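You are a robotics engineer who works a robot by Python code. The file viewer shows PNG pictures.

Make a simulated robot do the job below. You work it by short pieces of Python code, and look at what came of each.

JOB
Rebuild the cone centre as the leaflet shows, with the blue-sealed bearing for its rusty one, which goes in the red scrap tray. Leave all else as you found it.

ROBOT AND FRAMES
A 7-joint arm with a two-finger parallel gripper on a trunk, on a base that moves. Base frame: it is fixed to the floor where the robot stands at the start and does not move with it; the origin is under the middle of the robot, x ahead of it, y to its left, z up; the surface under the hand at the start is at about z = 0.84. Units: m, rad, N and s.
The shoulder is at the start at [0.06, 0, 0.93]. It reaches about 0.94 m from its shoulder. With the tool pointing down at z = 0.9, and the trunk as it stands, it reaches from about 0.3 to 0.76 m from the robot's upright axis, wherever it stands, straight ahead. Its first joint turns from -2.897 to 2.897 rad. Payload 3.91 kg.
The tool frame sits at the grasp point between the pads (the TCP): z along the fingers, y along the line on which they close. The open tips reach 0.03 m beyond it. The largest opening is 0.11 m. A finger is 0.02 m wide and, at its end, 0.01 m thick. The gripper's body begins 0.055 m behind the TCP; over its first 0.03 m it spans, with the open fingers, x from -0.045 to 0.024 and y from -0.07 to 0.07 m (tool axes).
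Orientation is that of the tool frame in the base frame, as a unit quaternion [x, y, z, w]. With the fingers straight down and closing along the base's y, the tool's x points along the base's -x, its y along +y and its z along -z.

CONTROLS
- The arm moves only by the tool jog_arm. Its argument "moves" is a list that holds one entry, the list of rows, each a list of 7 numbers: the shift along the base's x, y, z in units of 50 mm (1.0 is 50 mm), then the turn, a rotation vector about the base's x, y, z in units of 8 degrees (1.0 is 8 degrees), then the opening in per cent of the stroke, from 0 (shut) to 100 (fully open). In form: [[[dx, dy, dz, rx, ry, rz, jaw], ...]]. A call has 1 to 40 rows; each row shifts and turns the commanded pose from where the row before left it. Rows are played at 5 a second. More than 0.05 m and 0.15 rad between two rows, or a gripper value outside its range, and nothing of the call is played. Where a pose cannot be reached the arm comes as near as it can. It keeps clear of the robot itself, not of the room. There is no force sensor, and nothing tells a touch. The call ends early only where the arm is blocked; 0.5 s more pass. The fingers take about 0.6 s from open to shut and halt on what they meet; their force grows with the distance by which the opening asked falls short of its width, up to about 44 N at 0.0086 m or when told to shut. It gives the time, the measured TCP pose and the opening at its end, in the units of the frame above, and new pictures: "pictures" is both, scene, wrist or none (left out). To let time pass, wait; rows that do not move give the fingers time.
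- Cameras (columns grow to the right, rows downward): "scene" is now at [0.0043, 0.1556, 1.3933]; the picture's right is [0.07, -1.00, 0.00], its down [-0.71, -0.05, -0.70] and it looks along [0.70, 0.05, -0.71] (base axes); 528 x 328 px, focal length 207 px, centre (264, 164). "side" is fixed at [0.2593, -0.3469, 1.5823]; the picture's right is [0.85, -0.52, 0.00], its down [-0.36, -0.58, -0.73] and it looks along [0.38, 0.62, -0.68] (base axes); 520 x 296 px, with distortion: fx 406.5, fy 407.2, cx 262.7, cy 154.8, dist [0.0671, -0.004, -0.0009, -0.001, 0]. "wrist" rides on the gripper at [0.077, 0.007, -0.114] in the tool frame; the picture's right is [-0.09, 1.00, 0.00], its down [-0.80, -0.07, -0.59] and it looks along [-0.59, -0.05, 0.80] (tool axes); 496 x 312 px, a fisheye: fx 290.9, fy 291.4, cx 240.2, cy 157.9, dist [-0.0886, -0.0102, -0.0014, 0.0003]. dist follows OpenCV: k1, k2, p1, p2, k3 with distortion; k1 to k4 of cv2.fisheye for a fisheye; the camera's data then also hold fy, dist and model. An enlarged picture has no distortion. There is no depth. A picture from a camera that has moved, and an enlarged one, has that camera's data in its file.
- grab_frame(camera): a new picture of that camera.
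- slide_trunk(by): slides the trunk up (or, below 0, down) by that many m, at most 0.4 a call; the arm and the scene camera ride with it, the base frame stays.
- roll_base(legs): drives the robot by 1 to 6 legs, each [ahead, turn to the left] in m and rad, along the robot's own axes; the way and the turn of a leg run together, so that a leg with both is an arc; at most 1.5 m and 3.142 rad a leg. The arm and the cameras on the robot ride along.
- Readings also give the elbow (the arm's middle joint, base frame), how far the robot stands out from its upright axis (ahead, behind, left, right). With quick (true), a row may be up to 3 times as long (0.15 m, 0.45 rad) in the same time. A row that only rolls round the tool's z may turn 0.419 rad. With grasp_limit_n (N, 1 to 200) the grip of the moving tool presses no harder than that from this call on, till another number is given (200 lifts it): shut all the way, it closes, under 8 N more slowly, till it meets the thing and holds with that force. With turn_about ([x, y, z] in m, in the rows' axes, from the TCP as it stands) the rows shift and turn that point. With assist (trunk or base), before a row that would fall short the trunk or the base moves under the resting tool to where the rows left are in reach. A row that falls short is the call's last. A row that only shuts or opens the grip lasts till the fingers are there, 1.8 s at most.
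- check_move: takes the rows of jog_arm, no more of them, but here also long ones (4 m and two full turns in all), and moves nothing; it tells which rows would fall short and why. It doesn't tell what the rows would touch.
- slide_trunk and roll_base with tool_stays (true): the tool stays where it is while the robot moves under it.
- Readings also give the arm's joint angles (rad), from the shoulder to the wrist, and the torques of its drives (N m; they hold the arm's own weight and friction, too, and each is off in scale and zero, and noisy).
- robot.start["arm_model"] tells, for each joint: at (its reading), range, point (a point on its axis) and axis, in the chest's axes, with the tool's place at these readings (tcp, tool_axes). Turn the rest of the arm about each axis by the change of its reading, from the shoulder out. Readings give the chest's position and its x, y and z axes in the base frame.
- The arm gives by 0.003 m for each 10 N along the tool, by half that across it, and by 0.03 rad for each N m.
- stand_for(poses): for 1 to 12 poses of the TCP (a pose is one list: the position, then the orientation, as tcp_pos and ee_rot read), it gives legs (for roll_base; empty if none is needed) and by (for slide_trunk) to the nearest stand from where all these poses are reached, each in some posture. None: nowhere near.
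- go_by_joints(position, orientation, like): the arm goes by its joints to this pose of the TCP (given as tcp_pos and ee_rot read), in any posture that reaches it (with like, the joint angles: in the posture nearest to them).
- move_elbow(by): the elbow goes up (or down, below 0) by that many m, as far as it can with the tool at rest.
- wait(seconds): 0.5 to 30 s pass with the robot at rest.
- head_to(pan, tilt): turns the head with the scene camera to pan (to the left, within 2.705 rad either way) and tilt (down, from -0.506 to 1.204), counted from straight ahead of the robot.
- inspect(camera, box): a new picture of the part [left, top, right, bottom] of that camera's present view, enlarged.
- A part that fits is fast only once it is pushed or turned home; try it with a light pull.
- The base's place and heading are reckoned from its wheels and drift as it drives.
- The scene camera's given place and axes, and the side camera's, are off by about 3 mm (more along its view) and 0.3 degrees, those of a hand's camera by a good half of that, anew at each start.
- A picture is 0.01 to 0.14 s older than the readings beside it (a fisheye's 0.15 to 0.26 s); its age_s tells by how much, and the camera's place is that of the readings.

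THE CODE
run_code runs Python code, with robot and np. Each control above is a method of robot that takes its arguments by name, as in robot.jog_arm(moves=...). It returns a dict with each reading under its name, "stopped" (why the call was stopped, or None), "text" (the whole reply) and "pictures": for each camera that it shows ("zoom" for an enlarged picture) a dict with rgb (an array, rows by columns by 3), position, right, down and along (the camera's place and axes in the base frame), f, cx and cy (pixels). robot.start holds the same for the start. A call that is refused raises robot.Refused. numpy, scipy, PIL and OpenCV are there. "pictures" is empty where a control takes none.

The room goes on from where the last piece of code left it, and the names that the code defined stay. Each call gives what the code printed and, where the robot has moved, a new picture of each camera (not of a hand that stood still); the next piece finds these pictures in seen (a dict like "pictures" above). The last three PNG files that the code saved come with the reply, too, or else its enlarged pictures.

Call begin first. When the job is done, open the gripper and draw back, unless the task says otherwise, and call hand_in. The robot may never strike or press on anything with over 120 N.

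Request:
begin()

```text
The code runs in /workdir/runs/start0.
clock: 0.0
tcp_pos: [0.2884, 0.2967, 1.0248]
ee_rot: [0.0, 1.0, 0.0, -0.001]
opening: 0.1099
joint angles: [-0.424, -0.023, 0.48, 1.932, 0.012, 1.23, 0.901]
joint torques: [0.7, -6.97, 0.0, -5.34, 0.01, 0.0, 0.06]
elbow: [0.0786, 0.0247, 1.3108]
trunk travel left (down, up): [-0.375, 0.235]
robot x, y, heading: [-0.0041, 0.0012, -0.002]
stands out: [0.342, 0.25, 0.365, 0.258]
chest position: [-0.0006, -0.0002, 0.9295]
chest axes: [[1.0, 0.0, 0.0], [0.0, 1.0, -0.0002], [0.0, 0.0002, 1.0]]
head pan, tilt: [0.068, 0.794]
at 0 s; pictures: scene, wrist, side
```

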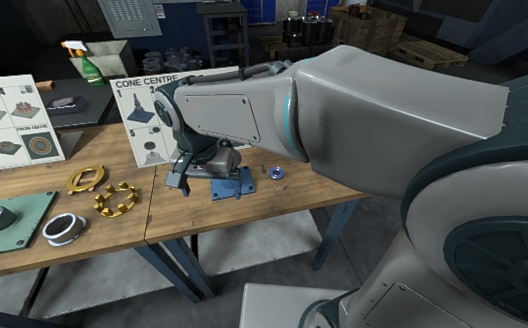

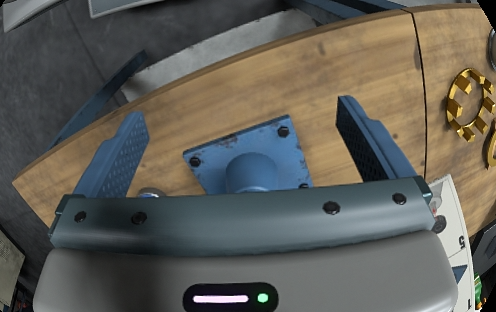

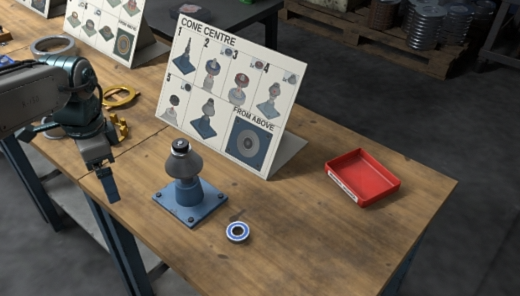

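```python
r=robot.inspect(camera='side',box=[150,5,315,185])
print(r['text'])
r=robot.inspect(camera='side',box=[140,125,280,255])
print(robot.start.keys())
print(robot.start['arm_model'])
```

```text
1.66 times; it has an f, cx and cy of its own
dict_keys(['stopped', 'text', 'clock', 'tcp_pos', 'ee_rot', 'opening', 'joint angles', 'joint torques', 'elbow', 'trunk travel left (down, up)', 'robot x, y, heading', 'stands out', 'chest position', 'chest axes', 'head pan, tilt', 'pictures', 'arm_model'])
{'at': [-0.42481, -0.02356, 0.48031, 1.9319, 0.01152, 1.23063, 0.90111], 'range': [[-2.86234, 2.86234], [-1.46608, 2.05949], [-2.56563, 2.56563], [0.03491, 2.56563], [-2.86234, 2.86234], [-2.00713, 2.00713], [-3.00197, 3.00197]], 'point': [[0.06, -0.0001, -0.1599], [0.06, -0.0001, 0.0001], [0.0575, -0.0013, 0.114], [0.0752, 0.0258, 0.3808], [0.1482, 0.1188, 0.379], [0.2875, 0.2947, 0.2997], [0.2875, 0.2947, 0.2297]], 'axis': [[0.0, 0.0002, -1.0], [-0.4121, 0.9111, 0.0001], [-0.0215, -0.0099, 0.9997], [-0.7864, 0.6176, -0.0108], [0.5851, 0.7392, -0.3335], [-0.7841, 0.6207, 0.0001], [0.0, 0.0001, -1.0]], 'slides': [False, False, False, False, False, False, False], 'tcp': [0.2874, 0.2947, 0.0947], 'tool_axes': [[-1.0, 0.0, 0.0], [0.0, 1.0, 0.0001], [0.0, 0.0001, -1.0]]}
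at 0 s; pictures: 002_zoom.png, 003_zoom.png
```

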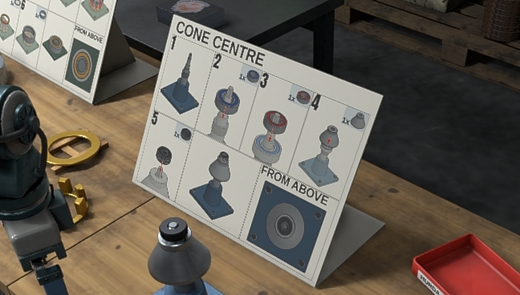

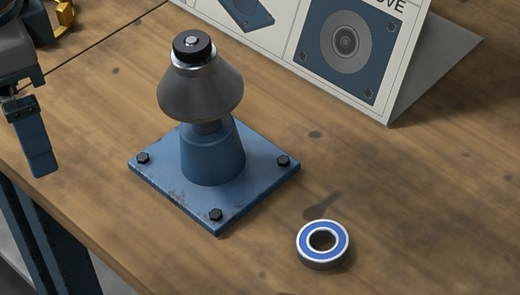

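```python
from PIL import Image
import cv2
def save(p,name,s=2):
    im=Image.fromarray(np.asarray(p['rgb']).astype(np.uint8))
    if s!=1: im=im.resize((int(im.width*s),int(im.height*s)),Image.LANCZOS)
    im.save(name)
def zoom(cam,box,name,s=2):
    r=robot.inspect(camera=cam,box=box)
    p=r['pictures']['zoom']
    save(p,name,s)
    return p
z1=zoom('side',[160,28,246,100],'a.png')
z2=zoom('side',[215,48,301,124],'b.png')
z3=zoom('side',[150,75,240,150],'c.png')
print({k:v for k,v in z1.items() if k!='rgb'})
```

```text
{'position': array([ 0.2593, -0.3469,  1.5823]), 'right': array([ 0.8526, -0.5225,  0.    ]), 'down': array([-0.3564, -0.5816, -0.7312]), 'along': array([ 0.3821,  0.6235, -0.6821]), 'f': 1682.9, 'cx': 505.4, 'cy': 520.2, 'age_s': 0.079}
at 0 s; pictures: a.png, b.png, c.png
```

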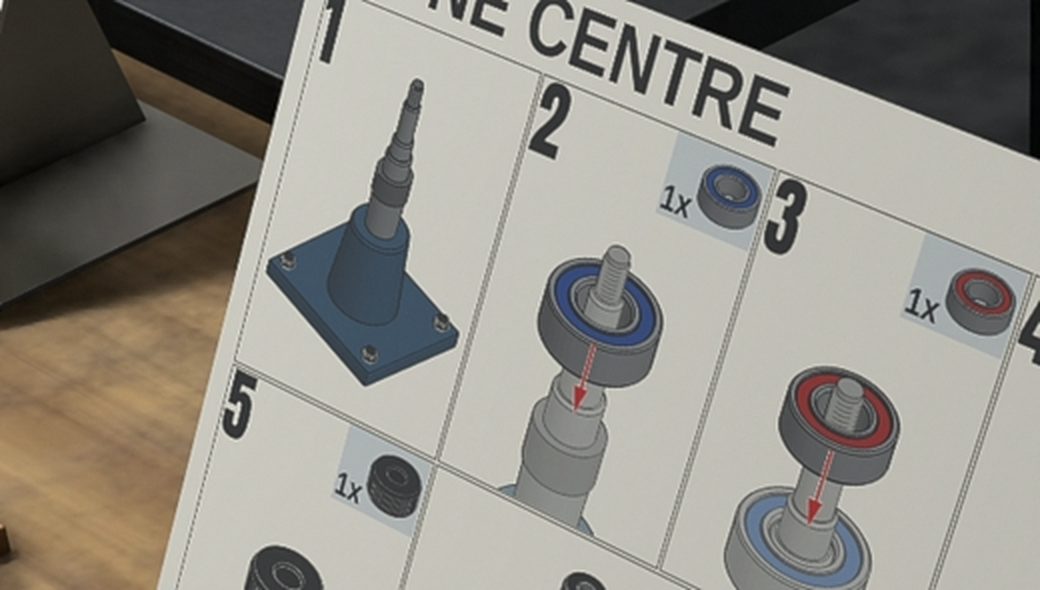

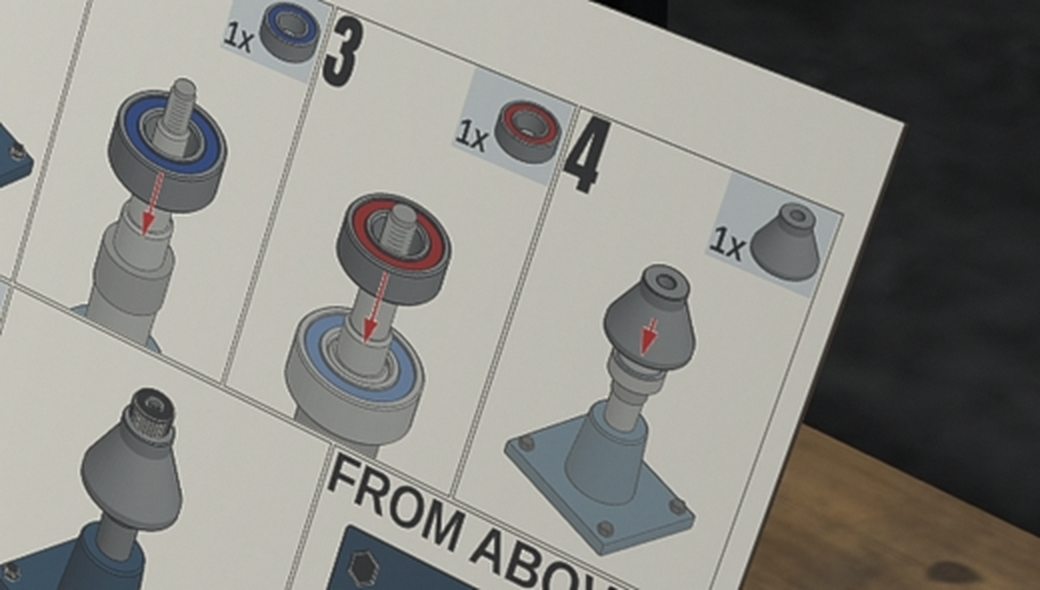

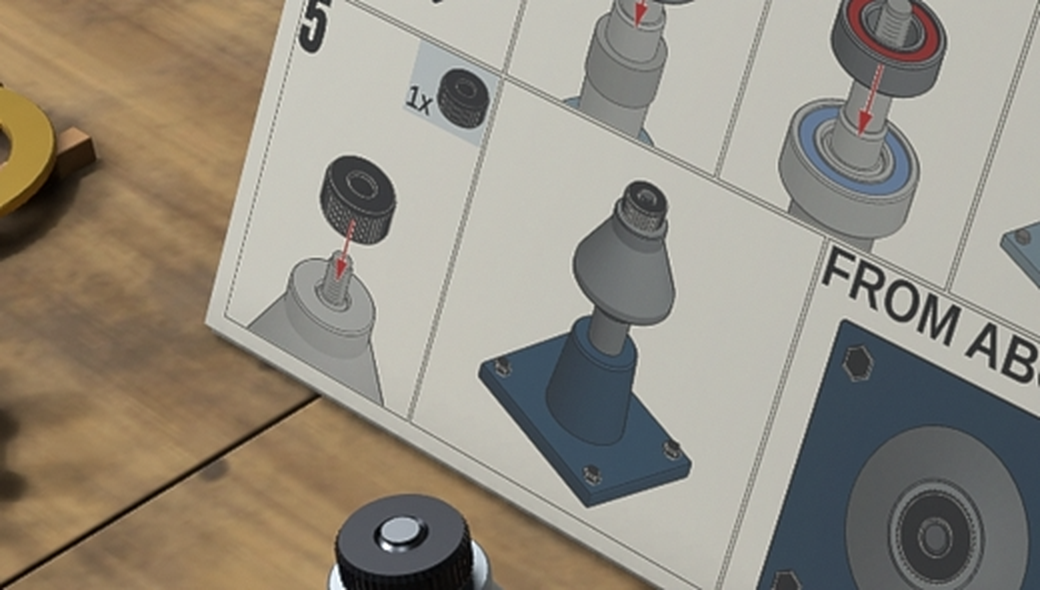

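```python
def ray(p,u,v):
    d=np.array(p['right'])*(u-p['cx'])/p['f']+np.array(p['down'])*(v-p['cy'])/p.get('fy',p['f'])+np.array(p['along'])
    return np.array(p['position']),d/np.linalg.norm(d)
def onz(p,u,v,z):
    o,d=ray(p,u,v); return o+d*(z-o[2])/d[2]
def proj(p,X):
    X=np.asarray(X,float)-np.array(p['position'])
    z=X@np.array(p['along'])
    return np.stack([p['cx']+p['f']*(X@np.array(p['right']))/z,p['cy']+p.get('fy',p['f'])*(X@np.array(p['down']))/z],-1)
def tri(rs):
    A=np.zeros((3,3));b=np.zeros(3)
    for o,d in rs:
        M=np.eye(3)-np.outer(d,d);A+=M;b+=M@o
    X=np.linalg.solve(A,b)
    return X,[float(np.linalg.norm(np.cross(X-o,d))) for o,d in rs]
s1=zoom('side',[140,130,240,235],'a.png')
s2=zoom('side',[195,205,282,255],'b.png')
s3=zoom('scene',[190,140,300,210],'c.png')
for k,p in robot.start['pictures'].items(): print(k,{a:b for a,b in p.items() if a!='rgb'})
```

```text
scene {'position': array([0.0043, 0.1556, 1.3933]), 'right': array([ 6.720e-02, -9.977e-01,  2.000e-04]), 'down': array([-0.7112, -0.048 , -0.7013]), 'along': array([ 0.6997,  0.047 , -0.7129]), 'f': 207.2, 'cx': 264.0, 'cy': 164.0, 'age_s': 0.025}
wrist {'position': array([0.21  , 0.3018, 1.1383]), 'right': array([ 8.790e-02,  9.961e-01, -3.000e-04]), 'down': array([ 0.8007, -0.0704,  0.5949]), 'along': array([ 0.5925, -0.0525, -0.8038]), 'f': 290.9, 'cx': 240.2, 'cy': 157.9, 'fy': 291.4, 'dist': array([-0.0886, -0.0102, -0.0014,  0.0003]), 'model': 'fisheye', 'age_s': 0.155}
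side {'position': array([ 0.2593, -0.3469,  1.5823]), 'right': array([ 0.8526, -0.5225,  0.    ]), 'down': array([-0.3564, -0.5816, -0.7312]), 'along': array([ 0.3821,  0.6235, -0.6821]), 'f': 406.5, 'cx': 262.7, 'cy': 154.8, 'fy': 407.2, 'dist': array([ 0.0671, -0.004 , -0.0009, -0.001 ,  0.    ]), 'model': 'radial', 'age_s': 0.079}
at 0 s; pictures: a.png, b.png, c.png
```

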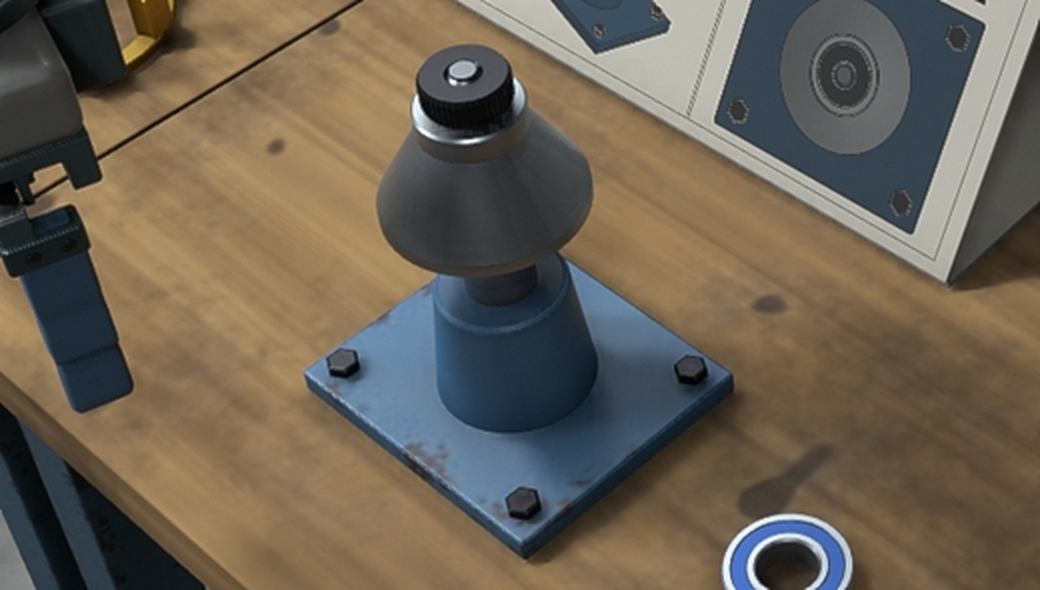

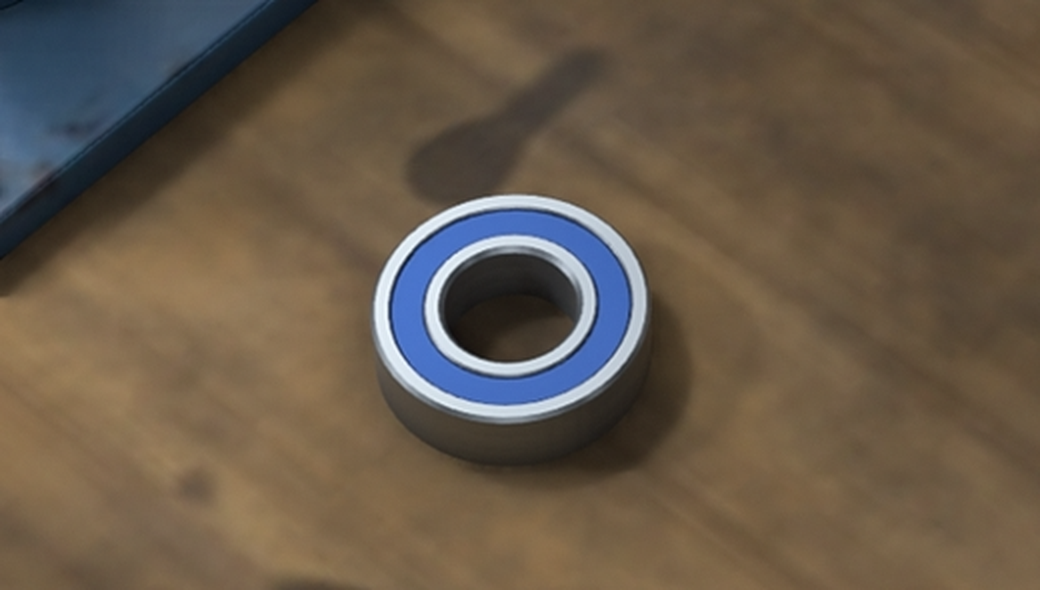

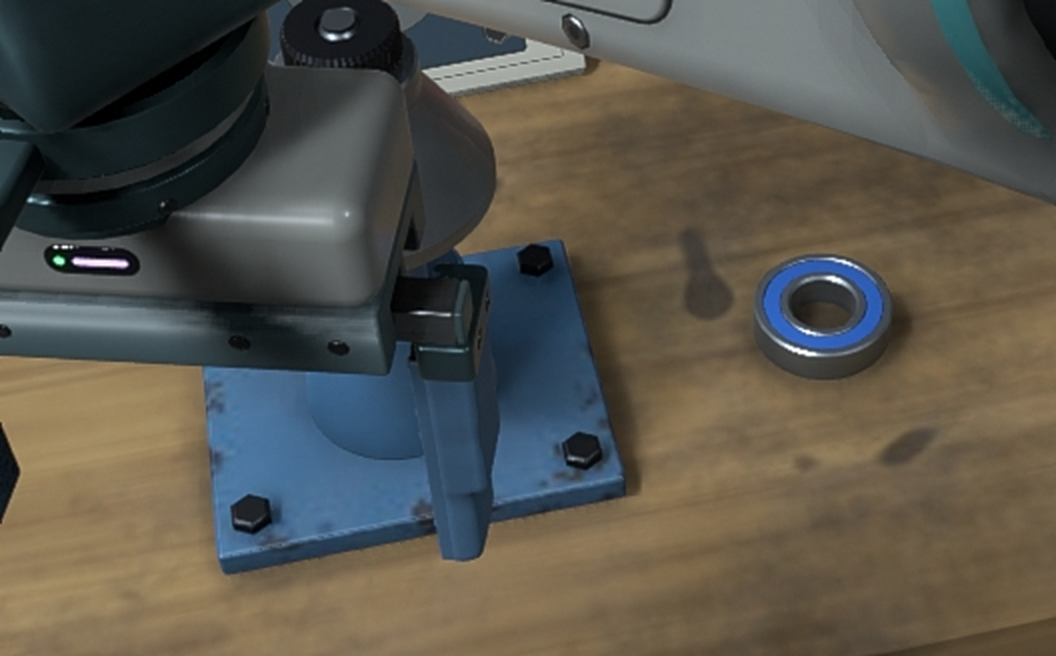

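```python
np.set_printoptions(precision=4,suppress=True,linewidth=150)
def R2(p,u,v,s=2): return ray(p,(u+0.5)/s-0.5,(v+0.5)/s-0.5)
print('tip',tri([R2(s1,461,71),R2(s3,337,20)]))
print('boltL',tri([R2(s1,343,360),R2(s3,250,511)]))
print('boltF',tri([R2(s1,522,501),R2(s3,581,448)]))
print('boltR',tri([R2(s1,690,368),R2(s3,534,258)]))
print('bearing',tri([R2(s2,511,306),R2(s3,823,303)]))
print('corner',tri([R2(s1,526,558),R2(s3,625,495)]))
print('spot',tri([R2(s2,463,163),R2(s3,708,295)]))
print(s1['f'],s2['f'],s3['f'])
p=robot.start['pictures']['side']
for nm,uv in dict(tray=(362,177),leafL=(155,117),leafR=(266,180),tabcorner=(457,181),edge1=(80,180),edge2=(210,295),edge3=(390,295)).items(): print(nm,onz(p,*uv,0.84))
```

```text
tip (array([0.4486, 0.2956, 1.018 ]), [0.0026797638289239594, 0.0026797638289237004])
boltL (array([0.3875, 0.3367, 0.851 ]), [0.0018095776895148765, 0.0018095776895148952])
boltF (array([0.421 , 0.2268, 0.8524]), [0.0017865495718725514, 0.0017865495718725679])
boltR (array([0.5106, 0.2548, 0.8526]), [0.0021335371437142107, 0.002133537143714189])
bearing (array([0.4964, 0.1438, 0.8511]), [0.001931588374325778, 0.00193158837432589])
corner (array([0.4137, 0.2113, 0.837 ]), [0.0013107930881116302, 0.0013107930881116735])
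spot (array([0.5095, 0.1878, 0.8375]), [0.0023235695204486856, 0.0023235695204487017])
1147.5 2416.6 971.0
tray [0.8463 0.1303 0.84  ]
leafL [0.4881 0.6392 0.84  ]
leafR [0.6338 0.2484 0.84  ]
tabcorner [ 1.0398 -0.0045  0.84  ]
edge1 [0.2357 0.4923 0.84  ]
edge2 [0.3776 0.0434 0.84  ]
edge3 [ 0.6777 -0.1405  0.84  ]
at 0 s; pictures: none, as the robot has not moved
```

```python
from scipy.spatial.transform import Rotation as Rot
import time
R0=Rot.from_quat([0,1,0,0])
def RZ(deg): return Rot.from_euler('z',deg,degrees=True)*R0
class S: pass
st=S(); st.p=np.array(robot.start['tcp_pos'],float); st.R=R0; st.jaw=100.; st.last=robot.start
def show(r):
    R=Rot.from_quat(r['ee_rot']); d=(R*st.R.inv()).as_rotvec()
    print('t',r['clock'],'tcp',np.array(r['tcp_pos']),'err_mm',np.round((np.array(r['tcp_pos'])-st.p)*1e3,1),'rot_err_deg',np.round(np.degrees(d),2),'open',r['opening'],'stop',r['stopped'])
    print('   q',r['joint angles'],'tq',r['joint torques'])
def rows_to(p=None,R=None,jaw=None,step=0.03,astep=0.14,n=None,p0=None,Rs=None):
    p0=st.p if p0 is None else p0; Rs=st.R if Rs is None else Rs
    p=p0 if p is None else np.array(p,float); R=Rs if R is None else R; jaw=st.jaw if jaw is None else jaw
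    d=p-p0; rv=(R*Rs.inv()).as_rotvec()
    if n is None: n=max(1,int(np.ceil(np.linalg.norm(d)/step-1e-9)),int(np.ceil(np.linalg.norm(rv)/astep-1e-9)))
    return [list(map(float,list(d/n/0.05)+list(np.degrees(rv)/n/8)+[jaw])) for i in range(n)]
def play(rows,quiet=False,**kw):
    for i in range(0,len(rows),40):
        ch=rows[i:i+40]
        r=robot.jog_arm(moves=[ch],**kw)
        for w in ch:
            st.p=st.p+np.array(w[:3])*0.05; st.R=Rot.from_rotvec(np.radians(np.array(w[3:6])*8))*st.R; st.jaw=w[6]
        st.last=r
        if r['stopped']:
            show(r); print(r['text']); raise RuntimeError('stopped')
    if not quiet: show(r)
    return r
def go(p=None,R=None,jaw=None,step=0.03,astep=0.14,n=None,quiet=False,**kw):
    return play(rows_to(p,R,jaw,step,astep,n),quiet=quiet,**kw)
def grip(jaw,**kw): return play([[0,0,0,0,0,0,float(jaw)]],**kw)
r=go([0.2884,0.2967,1.11])
r=go([0.449,0.296,1.09])
print(r['text'])
```

```text
t 1.1 tcp [0.2873 0.2955 1.1094] err_mm [-1.1 -1.2 -0.6] rot_err_deg [0.   0.11 0.  ] open 0.1099 stop None
   q [-0.419, -0.052, 0.471, 1.716, 0.024, 1.473, 0.887] tq [0.41, -6.31, -0.07, -5.28, -0.04, -0.04, 0.11]
t 2.9 tcp [0.4472 0.2943 1.0898] err_mm [-1.8 -1.7 -0.2] rot_err_deg [0.   0.23 0.  ] open 0.1099 stop None
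   q [-0.351, 0.279, 0.389, 1.393, -0.105, 1.492, 0.735] tq [0.48, -12.51, 0.92, -5.46, -0.08, -0.05, 0.12]
clock: 2.9
tcp_pos: [0.4472, 0.2943, 1.0898]
ee_rot: [0.0, 1.0, 0.0, -0.002]
opening: 0.1099
joint angles: [-0.351, 0.279, 0.389, 1.393, -0.105, 1.492, 0.735]
joint torques: [0.48, -12.51, 0.92, -5.46, -0.08, -0.05, 0.12]
elbow: [0.187, 0.0626, 1.2848]
joints allow a turn about the tool's z of: [2.269, -4.363]
trunk travel left (down, up): [-0.375, 0.235]
robot x, y, heading: [-0.0041, 0.0012, -0.002]
stands out: [0.503, 0.25, 0.364, 0.258]
chest position: [-0.0009, -0.0003, 0.9295]
chest axes: [[1.0, 0.0, 0.0003], [0.0, 1.0, -0.0001], [-0.0003, 0.0001, 1.0]]
head pan, tilt: [0.068, 0.794]
at 3 s; pictures: scene, wrist, side
```

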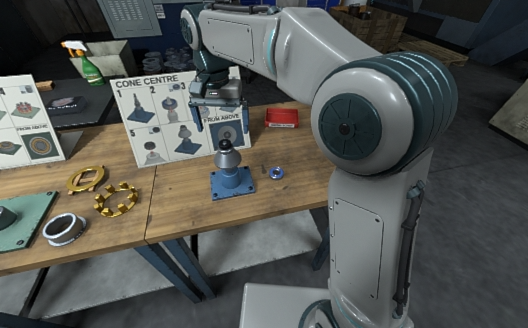

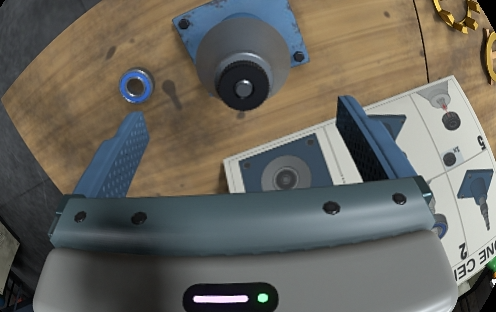

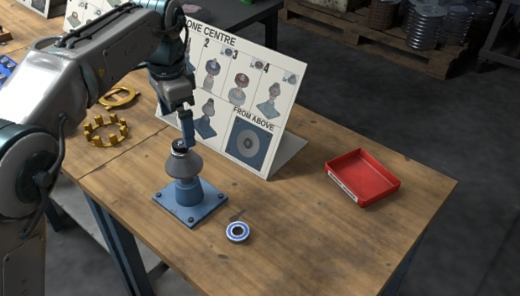

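```python
w=zoom('wrist',[190,40,300,125],'a.png')
print({k:v for k,v in w.items() if k!='rgb'}, w['rgb'].shape)
z=zoom('scene',[180,125,280,205],'b.png')
z=zoom('scene',[105,60,265,175],'c.png')
```

```text
{'position': array([0.3704, 0.3013, 1.2041]), 'right': array([ 0.0875,  0.9962, -0.0012]), 'down': array([ 0.8012, -0.0696,  0.5942]), 'along': array([ 0.5919, -0.0529, -0.8042]), 'f': 1195.9, 'cx': 225.3, 'cy': 581.7, 'age_s': 0.161} (496, 496, 3)
at 3 s; pictures: a.png, b.png, c.png
```

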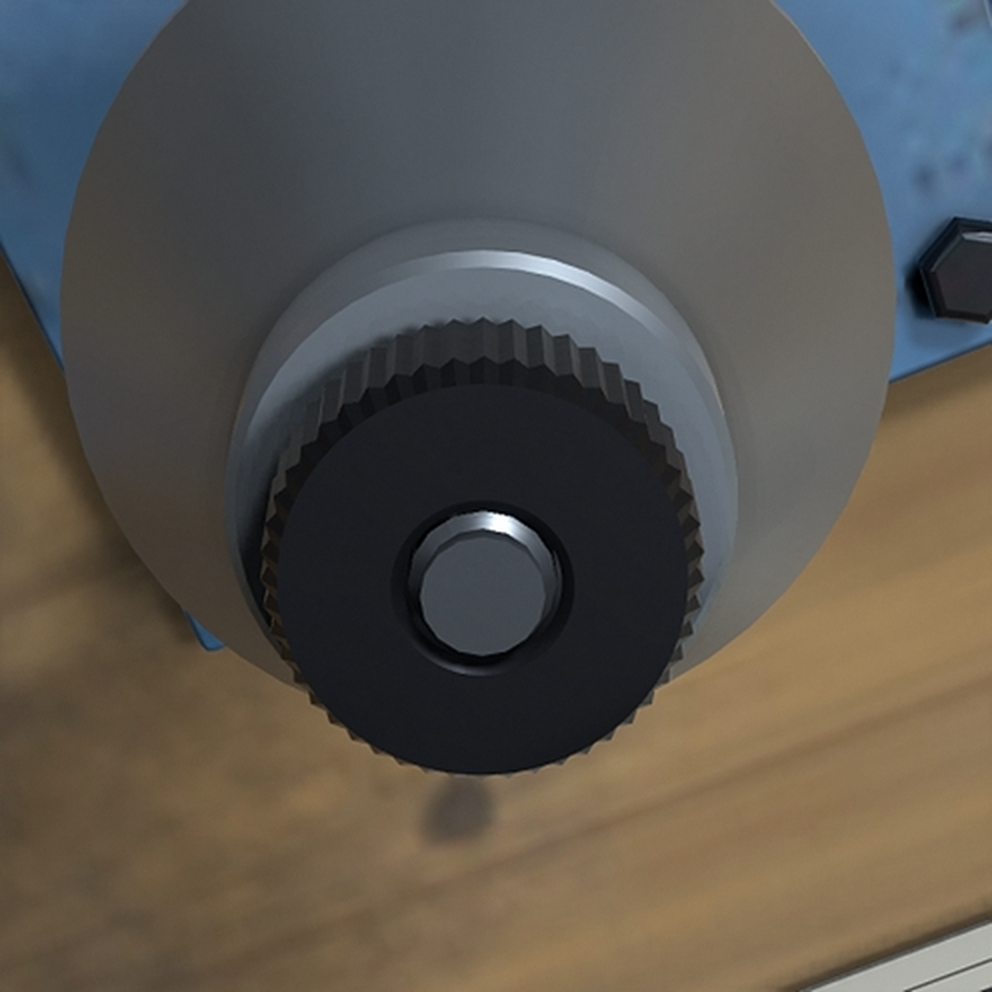

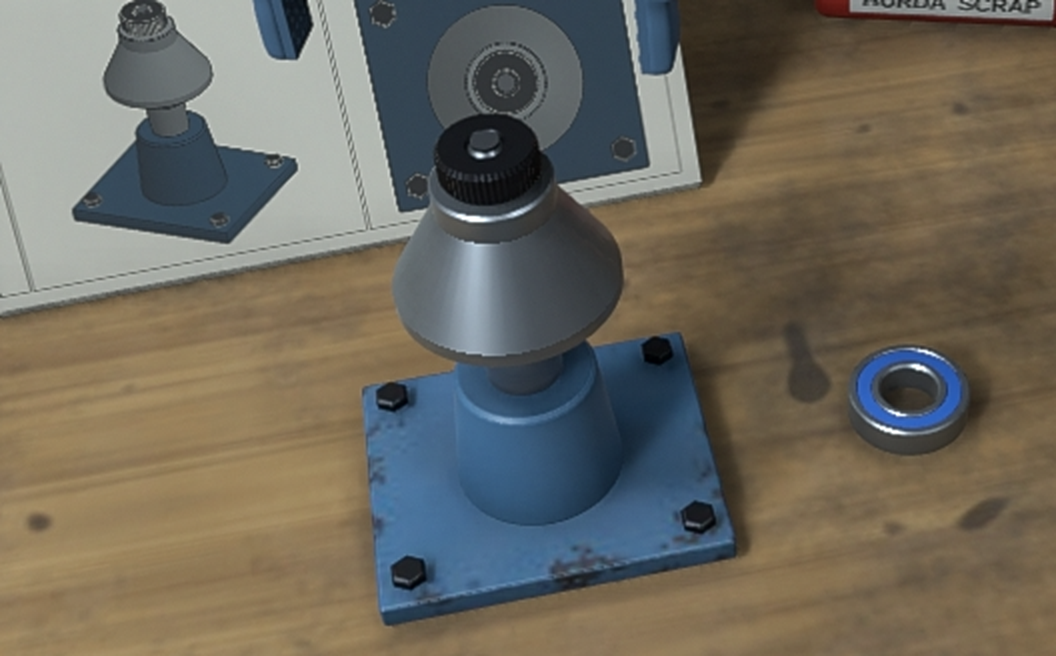

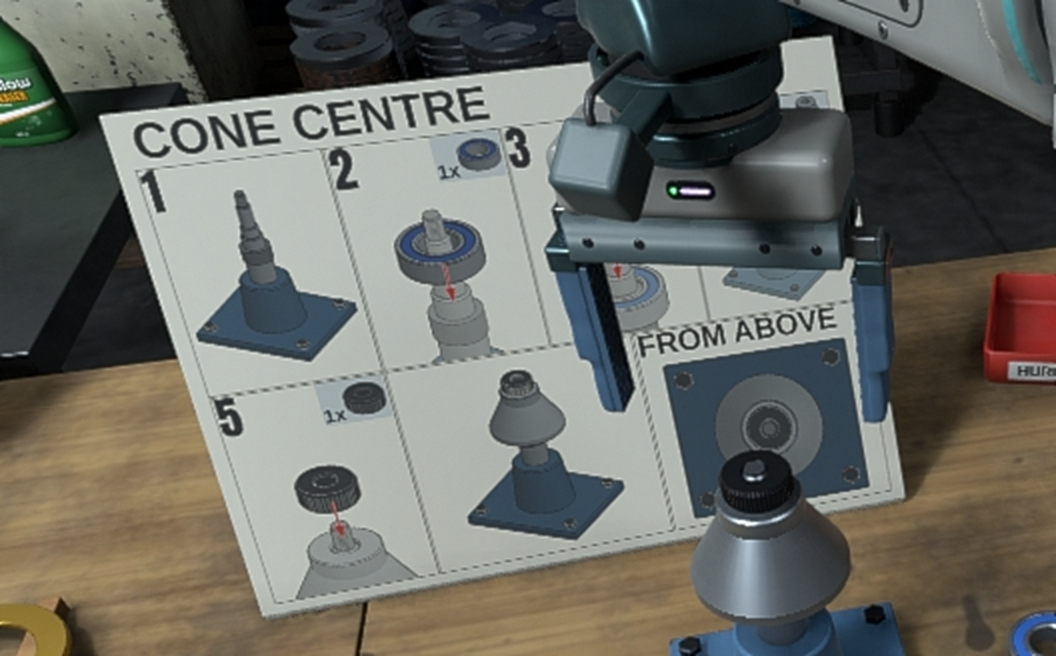

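```python
ref_side=robot.inspect(camera='side',box=[140,130,226,179])['pictures']['zoom']
ref_scene=robot.inspect(camera='scene',box=[183,130,271,185])['pictures']['zoom']
CAMT=np.array([0.077,0.007,-0.114])
def fish_uv(X):
    # pixel of world point in the raw wrist picture at the present pose
    R=st.R; pos=st.p+R.apply(CAMT)
    ri=R.apply([-0.0879,0.9961,0]);dn=R.apply([-0.8007,-0.0704,-0.5949]);al=R.apply([-0.5925,-0.0525,0.8038])
    d=np.array(X)-pos; x,y,z=d@ri,d@dn,d@al
    rr=np.hypot(x,y); th=np.arctan2(rr,z); k=[-0.0886,-0.0102,-0.0014,0.0003]
    td=th*(1+k[0]*th**2+k[1]*th**4+k[2]*th**6+k[3]*th**8)
    return 240.2+290.9*td*x/rr,157.9+291.4*td*y/rr
def wz(X,half=45):
    u,v=fish_uv(X)
    u=min(max(u,half),496-half); v=min(max(v,half),312-half)
    p=robot.inspect(camera='wrist',box=[int(u-half),int(v-half),int(u+half),int(v+half)])['pictures']['zoom']
    p=dict(p); p['cmd_p']=st.p.copy(); p['cmd_R']=st.R; p['tcp']=np.array(st.last['tcp_pos']); p['rot']=np.array(st.last['ee_rot']); p['q']=st.last['joint angles']
    return p
tip=np.array([0.449,0.2957,1.017])
cal=[]
for yaw in [0,-60,-120,-60,0,60,120,180,90]:
    go([0.449,0.296,1.065],RZ(yaw),astep=0.3 if cal else 0.14)
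    cal.append(wz(tip))
def sheet(ims,name,cols=3):
    h,w=ims[0].shape[:2]; rows=(len(ims)+cols-1)//cols
    o=np.zeros((rows*h,cols*w,3),np.uint8)
    for i,im in enumerate(ims): o[i//cols*h:(i//cols+1)*h,i%cols*w:(i%cols+1)*w]=im
    Image.fromarray(o).save(name)
sheet([p['rgb'] for p in cal],'a.png')
```

```text
t 3.5 tcp [0.4478 0.2931 1.0645] err_mm [-1.2 -2.9 -0.5] rot_err_deg [0.   0.11 0.  ] open 0.1099 stop None
   q [-0.347, 0.278, 0.386, 1.466, -0.105, 1.419, 0.737] tq [1.07, -13.19, 0.67, -5.64, 0.07, 0.03, 0.04]
t 4.6 tcp [0.4492 0.2949 1.0646] err_mm [ 0.2 -1.1 -0.4] rot_err_deg [ 0.06  0.1  -0.  ] open 0.1099 stop None
   q [-0.466, 0.271, 0.232, 1.463, -0.063, 1.419, 1.751] tq [0.57, -13.7, 0.71, -5.55, 0.07, 0.01, 0.03]
t 5.8 tcp [0.4483 0.2953 1.0658] err_mm [-0.7 -0.7  0.8] rot_err_deg [0.08 0.31 0.  ] open 0.1099 stop None
   q [-0.578, 0.265, 0.089, 1.461, -0.019, 1.417, 2.761] tq [0.86, -13.84, 0.3, -5.69, -0.04, 0.01, 0.02]
t 7.0 tcp [0.4486 0.2955 1.0655] err_mm [-0.4 -0.5  0.5] rot_err_deg [-0.1   0.06  0.16] open 0.1099 stop None
   q [-0.478, 0.272, 0.22, 1.459, -0.061, 1.419, 1.745] tq [0.64, -12.99, 0.34, -5.54, 0.0, -0.01, 0.09]
t 8.2 tcp [0.4477 0.2948 1.0651] err_mm [-1.3 -1.2  0.1] rot_err_deg [-0.23 -0.11  0.11] open 0.1099 stop None
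   q [-0.375, 0.279, 0.354, 1.463, -0.099, 1.417, 0.731] tq [0.84, -13.9, 0.72, -5.46, 0.07, 0.06, 0.04]
t 9.5 tcp [0.4492 0.2946 1.0642] err_mm [ 0.2 -1.4 -0.8] rot_err_deg [ 0.11 -0.2   0.  ] open 0.1099 stop None
   q [-0.229, 0.293, 0.545, 1.468, -0.154, 1.419, -0.271] tq [0.45, -12.31, 0.85, -5.2, 0.07, -0.04, 0.08]
t 10.7 tcp [0.4478 0.2951 1.0643] err_mm [-1.2 -0.9 -0.7] rot_err_deg [ 0.06  0.1  -0.1 ] open 0.1099 stop None
   q [-0.115, 0.323, 0.707, 1.461, -0.208, 1.433, -1.271] tq [0.69, -12.06, 1.58, -5.08, -0.05, -0.09, 0.02]
t 12.0 tcp [0.4468 0.2937 1.0647] err_mm [-2.2 -2.3 -0.3] rot_err_deg [-0.11  0.11  0.23] open 0.1099 stop None
   q [0.009, 0.367, 0.897, 1.463, -0.284, 1.452, -2.257] tq [0.35, -12.17, 2.05, -5.47, -0.06, 0.05, 0.08]
t 13.6 tcp [0.449  0.2945 1.0654] err_mm [ 0.  -1.5  0.4] rot_err_deg [ 0.16  0.16 -0.32] open 0.1099 stop None
   q [-0.19, 0.3, 0.595, 1.466, -0.166, 1.426, -0.777] tq [0.93, -12.72, 1.14, -5.12, 0.1, 0.08, 0.03]
at 14 s; pictures: scene, wrist, side, a.png
```

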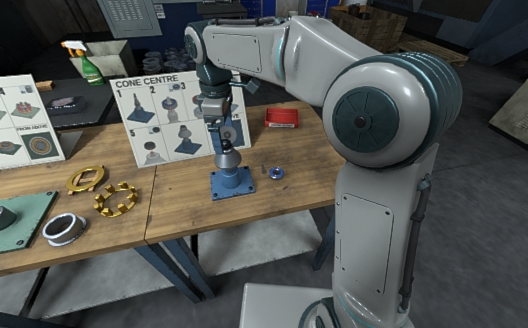

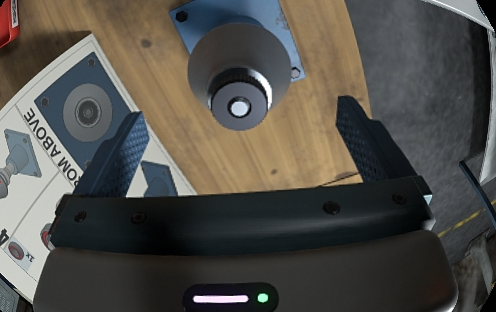

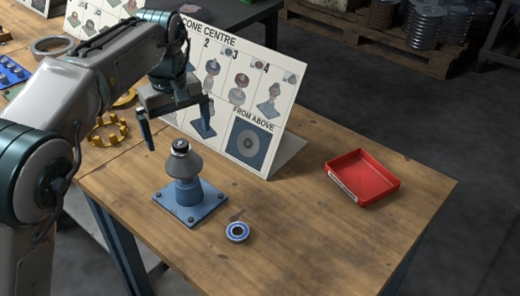

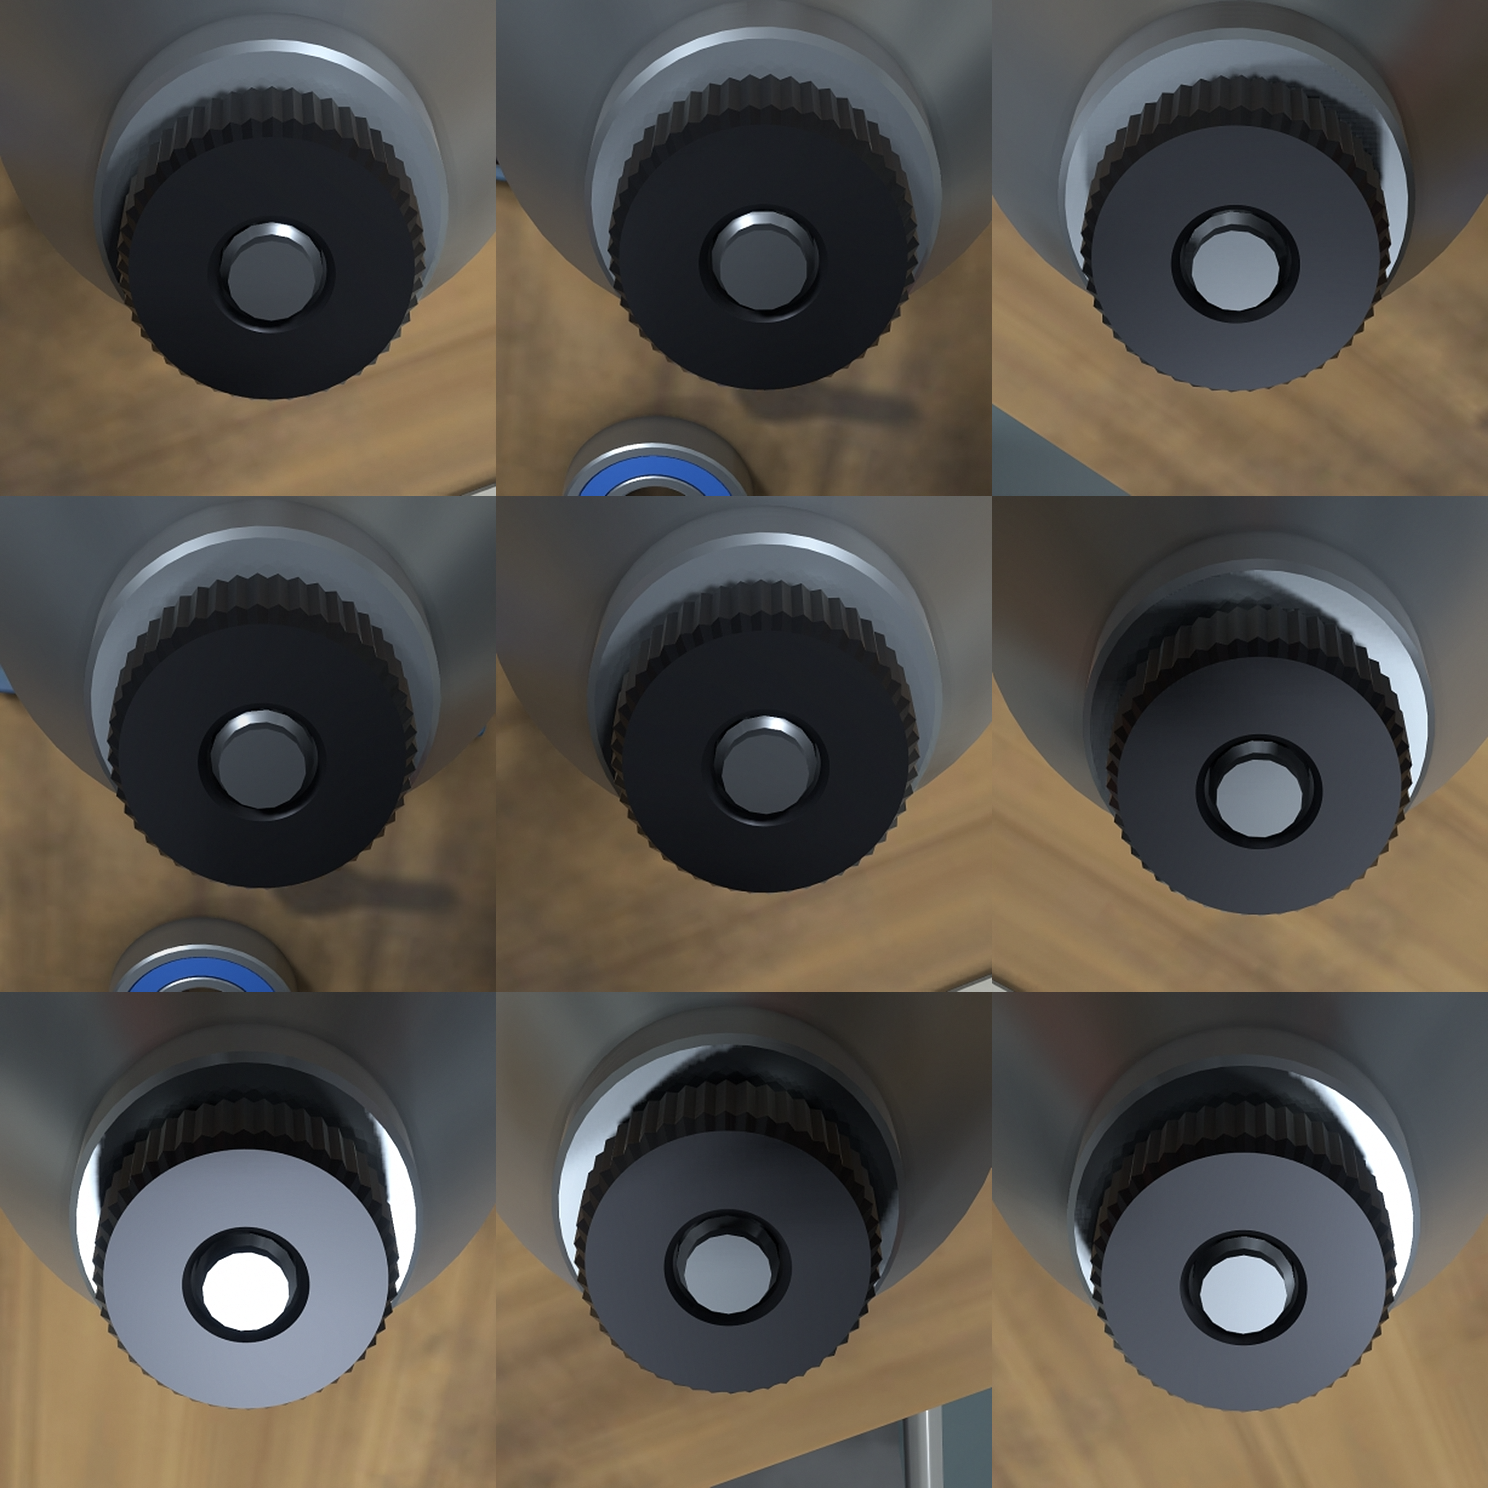

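```python
from scipy import ndimage as ndi, optimize as opt
# nominal camera in tool frame
Ms=[];Ps=[]
for p in cal:
    Rm=Rot.from_quat(p['rot'])
    Ms.append(Rm.inv().as_matrix()@np.array([p['right'],p['down'],p['along']]).T); Ps.append(Rm.inv().apply(np.array(p['position'])-p['tcp']))
print(np.array(Ps)); 
Rc=Rot.from_matrix(np.array(Ms)).mean(); Pc=np.mean(Ps,0)
print(Rc.as_matrix(),Pc, np.degrees((Rot.from_matrix(np.array(Ms))*Rc.inv()).as_rotvec()).std(0))
def camat(p,pos,R,Rc_=None,Pc_=None):
    M=(R*(Rc if Rc_ is None else Rc_)).as_matrix()
    q=dict(p); q['position']=np.array(pos)+R.apply(Pc if Pc_ is None else Pc_); q['right'],q['down'],q['along']=M[:,0],M[:,1],M[:,2]
    return q
def samp(p,X,ch=None):
    uv=proj(p,X); im=np.asarray(p['rgb'],float)
    return np.stack([ndi.map_coordinates(im[...,c],[uv[...,1],uv[...,0]],order=1,mode='nearest') for c in range(3)],-1)
def rect(p,c,half=0.03,n=500):
    g=np.linspace(-half,half,n)
    # picture: up = +x, left = +y
    X=np.zeros((n,n,3)); X[...,0]=c[0]-g[:,None]; X[...,1]=c[1]-g[None,:]; X[...,2]=c[2]
    return samp(p,X).astype(np.uint8)
def circfit(p,c,r,w=0.002,sign=0,angs=None,it=3,feat=None,fixr=False):
    c=np.array(c,float)
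    a=np.radians(np.arange(0,360,3.) if angs is None else np.array(angs,float))
    for k in range(it):
        rr=r+np.linspace(-w,w,81)
        X=np.zeros((len(a),81,3));X[...,0]=c[0]+np.cos(a)[:,None]*rr;X[...,1]=c[1]+np.sin(a)[:,None]*rr;X[...,2]=c[2]
        I=samp(p,X); I=np.log(I.mean(-1)+10) if feat is None else feat(I)
        G=ndi.gaussian_filter1d(I,max(1,0.00008/(2*w/80)),axis=1,order=1)
        G=np.abs(G) if sign==0 else G*sign
        j=G.argmax(1); P=X[np.arange(len(a)),j,:2]
        f=lambda x:np.hypot(P[:,0]-x[0],P[:,1]-x[1])-(r if fixr else x[2])
        s=opt.least_squares(f,[c[0],c[1],r],loss='cauchy',f_scale=0.0001,x_scale=0.001)
        c[:2]=s.x[:2]; r=r if fixr else s.x[2]; w=max(w*0.5,0.0004)
    return c,r,float(np.median(np.abs(s.fun)))
init=[(271,276),(267,266),(243,270),(261,272),(269,269),(267,302),(245,299),(232,281),(250,302)]
meas=[]
for p,uv in zip(cal,init):
    q=camat(p,p['cmd_p'],p['cmd_R'])
    c,r,e=circfit(q,onz(q,*uv,1.017),0.005,w=0.0005,sign=-1 if np.asarray(p['rgb'])[uv[1],uv[0]].mean()>100 else 0)
    p['uv']=proj(q,c); meas.append(c)
    print(c,r,e,p['uv'])
for mode in ['cmd','meas']:
    A=[];b=[]
    for p in cal:
        q=camat(p,p['cmd_p'],p['cmd_R']) if mode=='cmd' else camat(p,p['tcp'],p['cmd_R'])
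        c=onz(q,*p['uv'],1.017); M=p['cmd_R'].as_matrix()[:2,:2]
        A.append(np.hstack([np.eye(2),M]));b.append(c[:2])
    A=np.vstack(A);b=np.hstack(b);x=np.linalg.lstsq(A,b,rcond=None)[0]
    print(mode,x,np.round((A@x-b).reshape(-1,2).T*1e3,2))
```

```text
[[ 0.0776  0.008  -0.1137]
 [ 0.0767  0.0062 -0.1131]
 [ 0.0763  0.0065 -0.1118]
 [ 0.0765  0.0053 -0.1126]
 [ 0.0763  0.0066 -0.1133]
 [ 0.0774  0.0079 -0.114 ]
 [ 0.0778  0.0062 -0.1138]
 [ 0.0791  0.0058 -0.1135]
 [ 0.0768  0.0088 -0.1132]]
[[-0.0881 -0.8011 -0.592 ]
 [ 0.9961 -0.0704 -0.053 ]
 [ 0.0008 -0.5944  0.8042]] [ 0.0772  0.0068 -0.1132] [0.059  0.0448 0.1031]
[0.4506 0.2977 1.017 ] 0.005412947973145669 0.00011210560384496008 [271.1051 278.2223]
[0.4502 0.2964 1.017 ] 0.0054340040738110424 9.956929847550677e-05 [266.355  267.5125]
[0.448 0.296 1.017] 0.005163979448052979 2.03156854349483e-05 [243.0676 271.0932]
[0.45   0.2955 1.017 ] 0.005138565872981751 2.934860414646051e-05 [261.7309 273.1082]
[0.4499 0.2974 1.017 ] 0.005115894585133429 8.74110772927936e-05 [268.7383 272.6303]
[0.4502 0.3    1.017 ] 0.005159523049535736 2.876179097463299e-05 [266.7886 302.7149]
[0.448  0.2995 1.017 ] 0.005174082431571301 2.005509806819435e-05 [245.2819 299.7692]
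[0.4472 0.2984 1.017 ] 0.005147922033030686 2.9744688428976537e-05 [231.4901 282.5377]
[0.4499 0.2999 1.017 ] 0.005179951054837447 2.9920018497740786e-05 [250.9345 302.842 ]
cmd [ 0.449   0.2979 -0.0019 -0.0002] [[ 0.27 -0.39 -0.14 -0.2   1.01 -0.02  0.22 -0.07 -0.68]
 [ 0.01 -0.3   0.32  0.58  0.23 -0.58  0.14 -0.28 -0.11]]
meas [ 0.4482  0.2964 -0.0019 -0.0002] [[ 0.95 -1.3  -0.01 -0.7   1.5  -0.74  0.53  1.21 -1.44]
 [ 1.39 -0.87 -0.13 -0.2  -0.08 -0.33 -0.09  0.59 -0.28]]
at 14 s; pictures: none, as the robot has not moved
```

```python
AX=np.array([0.4490,0.2979])
def settle(): 
    st.last=robot.wait(seconds=0.6)
def tilt(rx,ry,yaw): return Rot.from_euler('xy',[rx,ry],degrees=True)*RZ(yaw)
cal2=[]
views=[((0,0,1.065),(0,0,0)),((0,0.04,1.065),(0,0,0)),((0,-0.04,1.065),(0,0,0)),((-0.035,0,1.09),(0,0,0)),((0,0,1.12),(0,0,0)),
 ((0,-0.03,1.085),(20,0,0)),((0,0.03,1.085),(-20,0,0)),((-0.03,0,1.085),(0,-20,0)),((0,0,1.065),(0,0,90)),((0,0,1.065),(0,0,180)),((0,0,1.12),(0,0,180)),((0,0,1.12),(0,0,90)),((0,0,1.12),(0,0,-90)),((0,0,1.065),(0,0,-90)),((0,0,1.065),(0,0,0))]
t0=time.time()
for d,e in views:
    go([AX[0]+d[0],AX[1]+d[1],d[2]],tilt(*e),quiet=True,astep=0.14 if (e[0] or e[1] or abs(st.R.apply([0,0,1])[2])<0.999 or np.linalg.norm(st.p-[AX[0]+d[0],AX[1]+d[1],d[2]])>1e-4) else 0.3)
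    settle()
    cal2.append(wz([AX[0],AX[1],1.017],half=42))
print(time.time()-t0)
sheet([cv2.resize(p['rgb'],(330,330)) for p in cal2],'a.png',cols=5)
```

```text
34.874255657196045
at 44 s; pictures: scene, wrist, side, a.png
```

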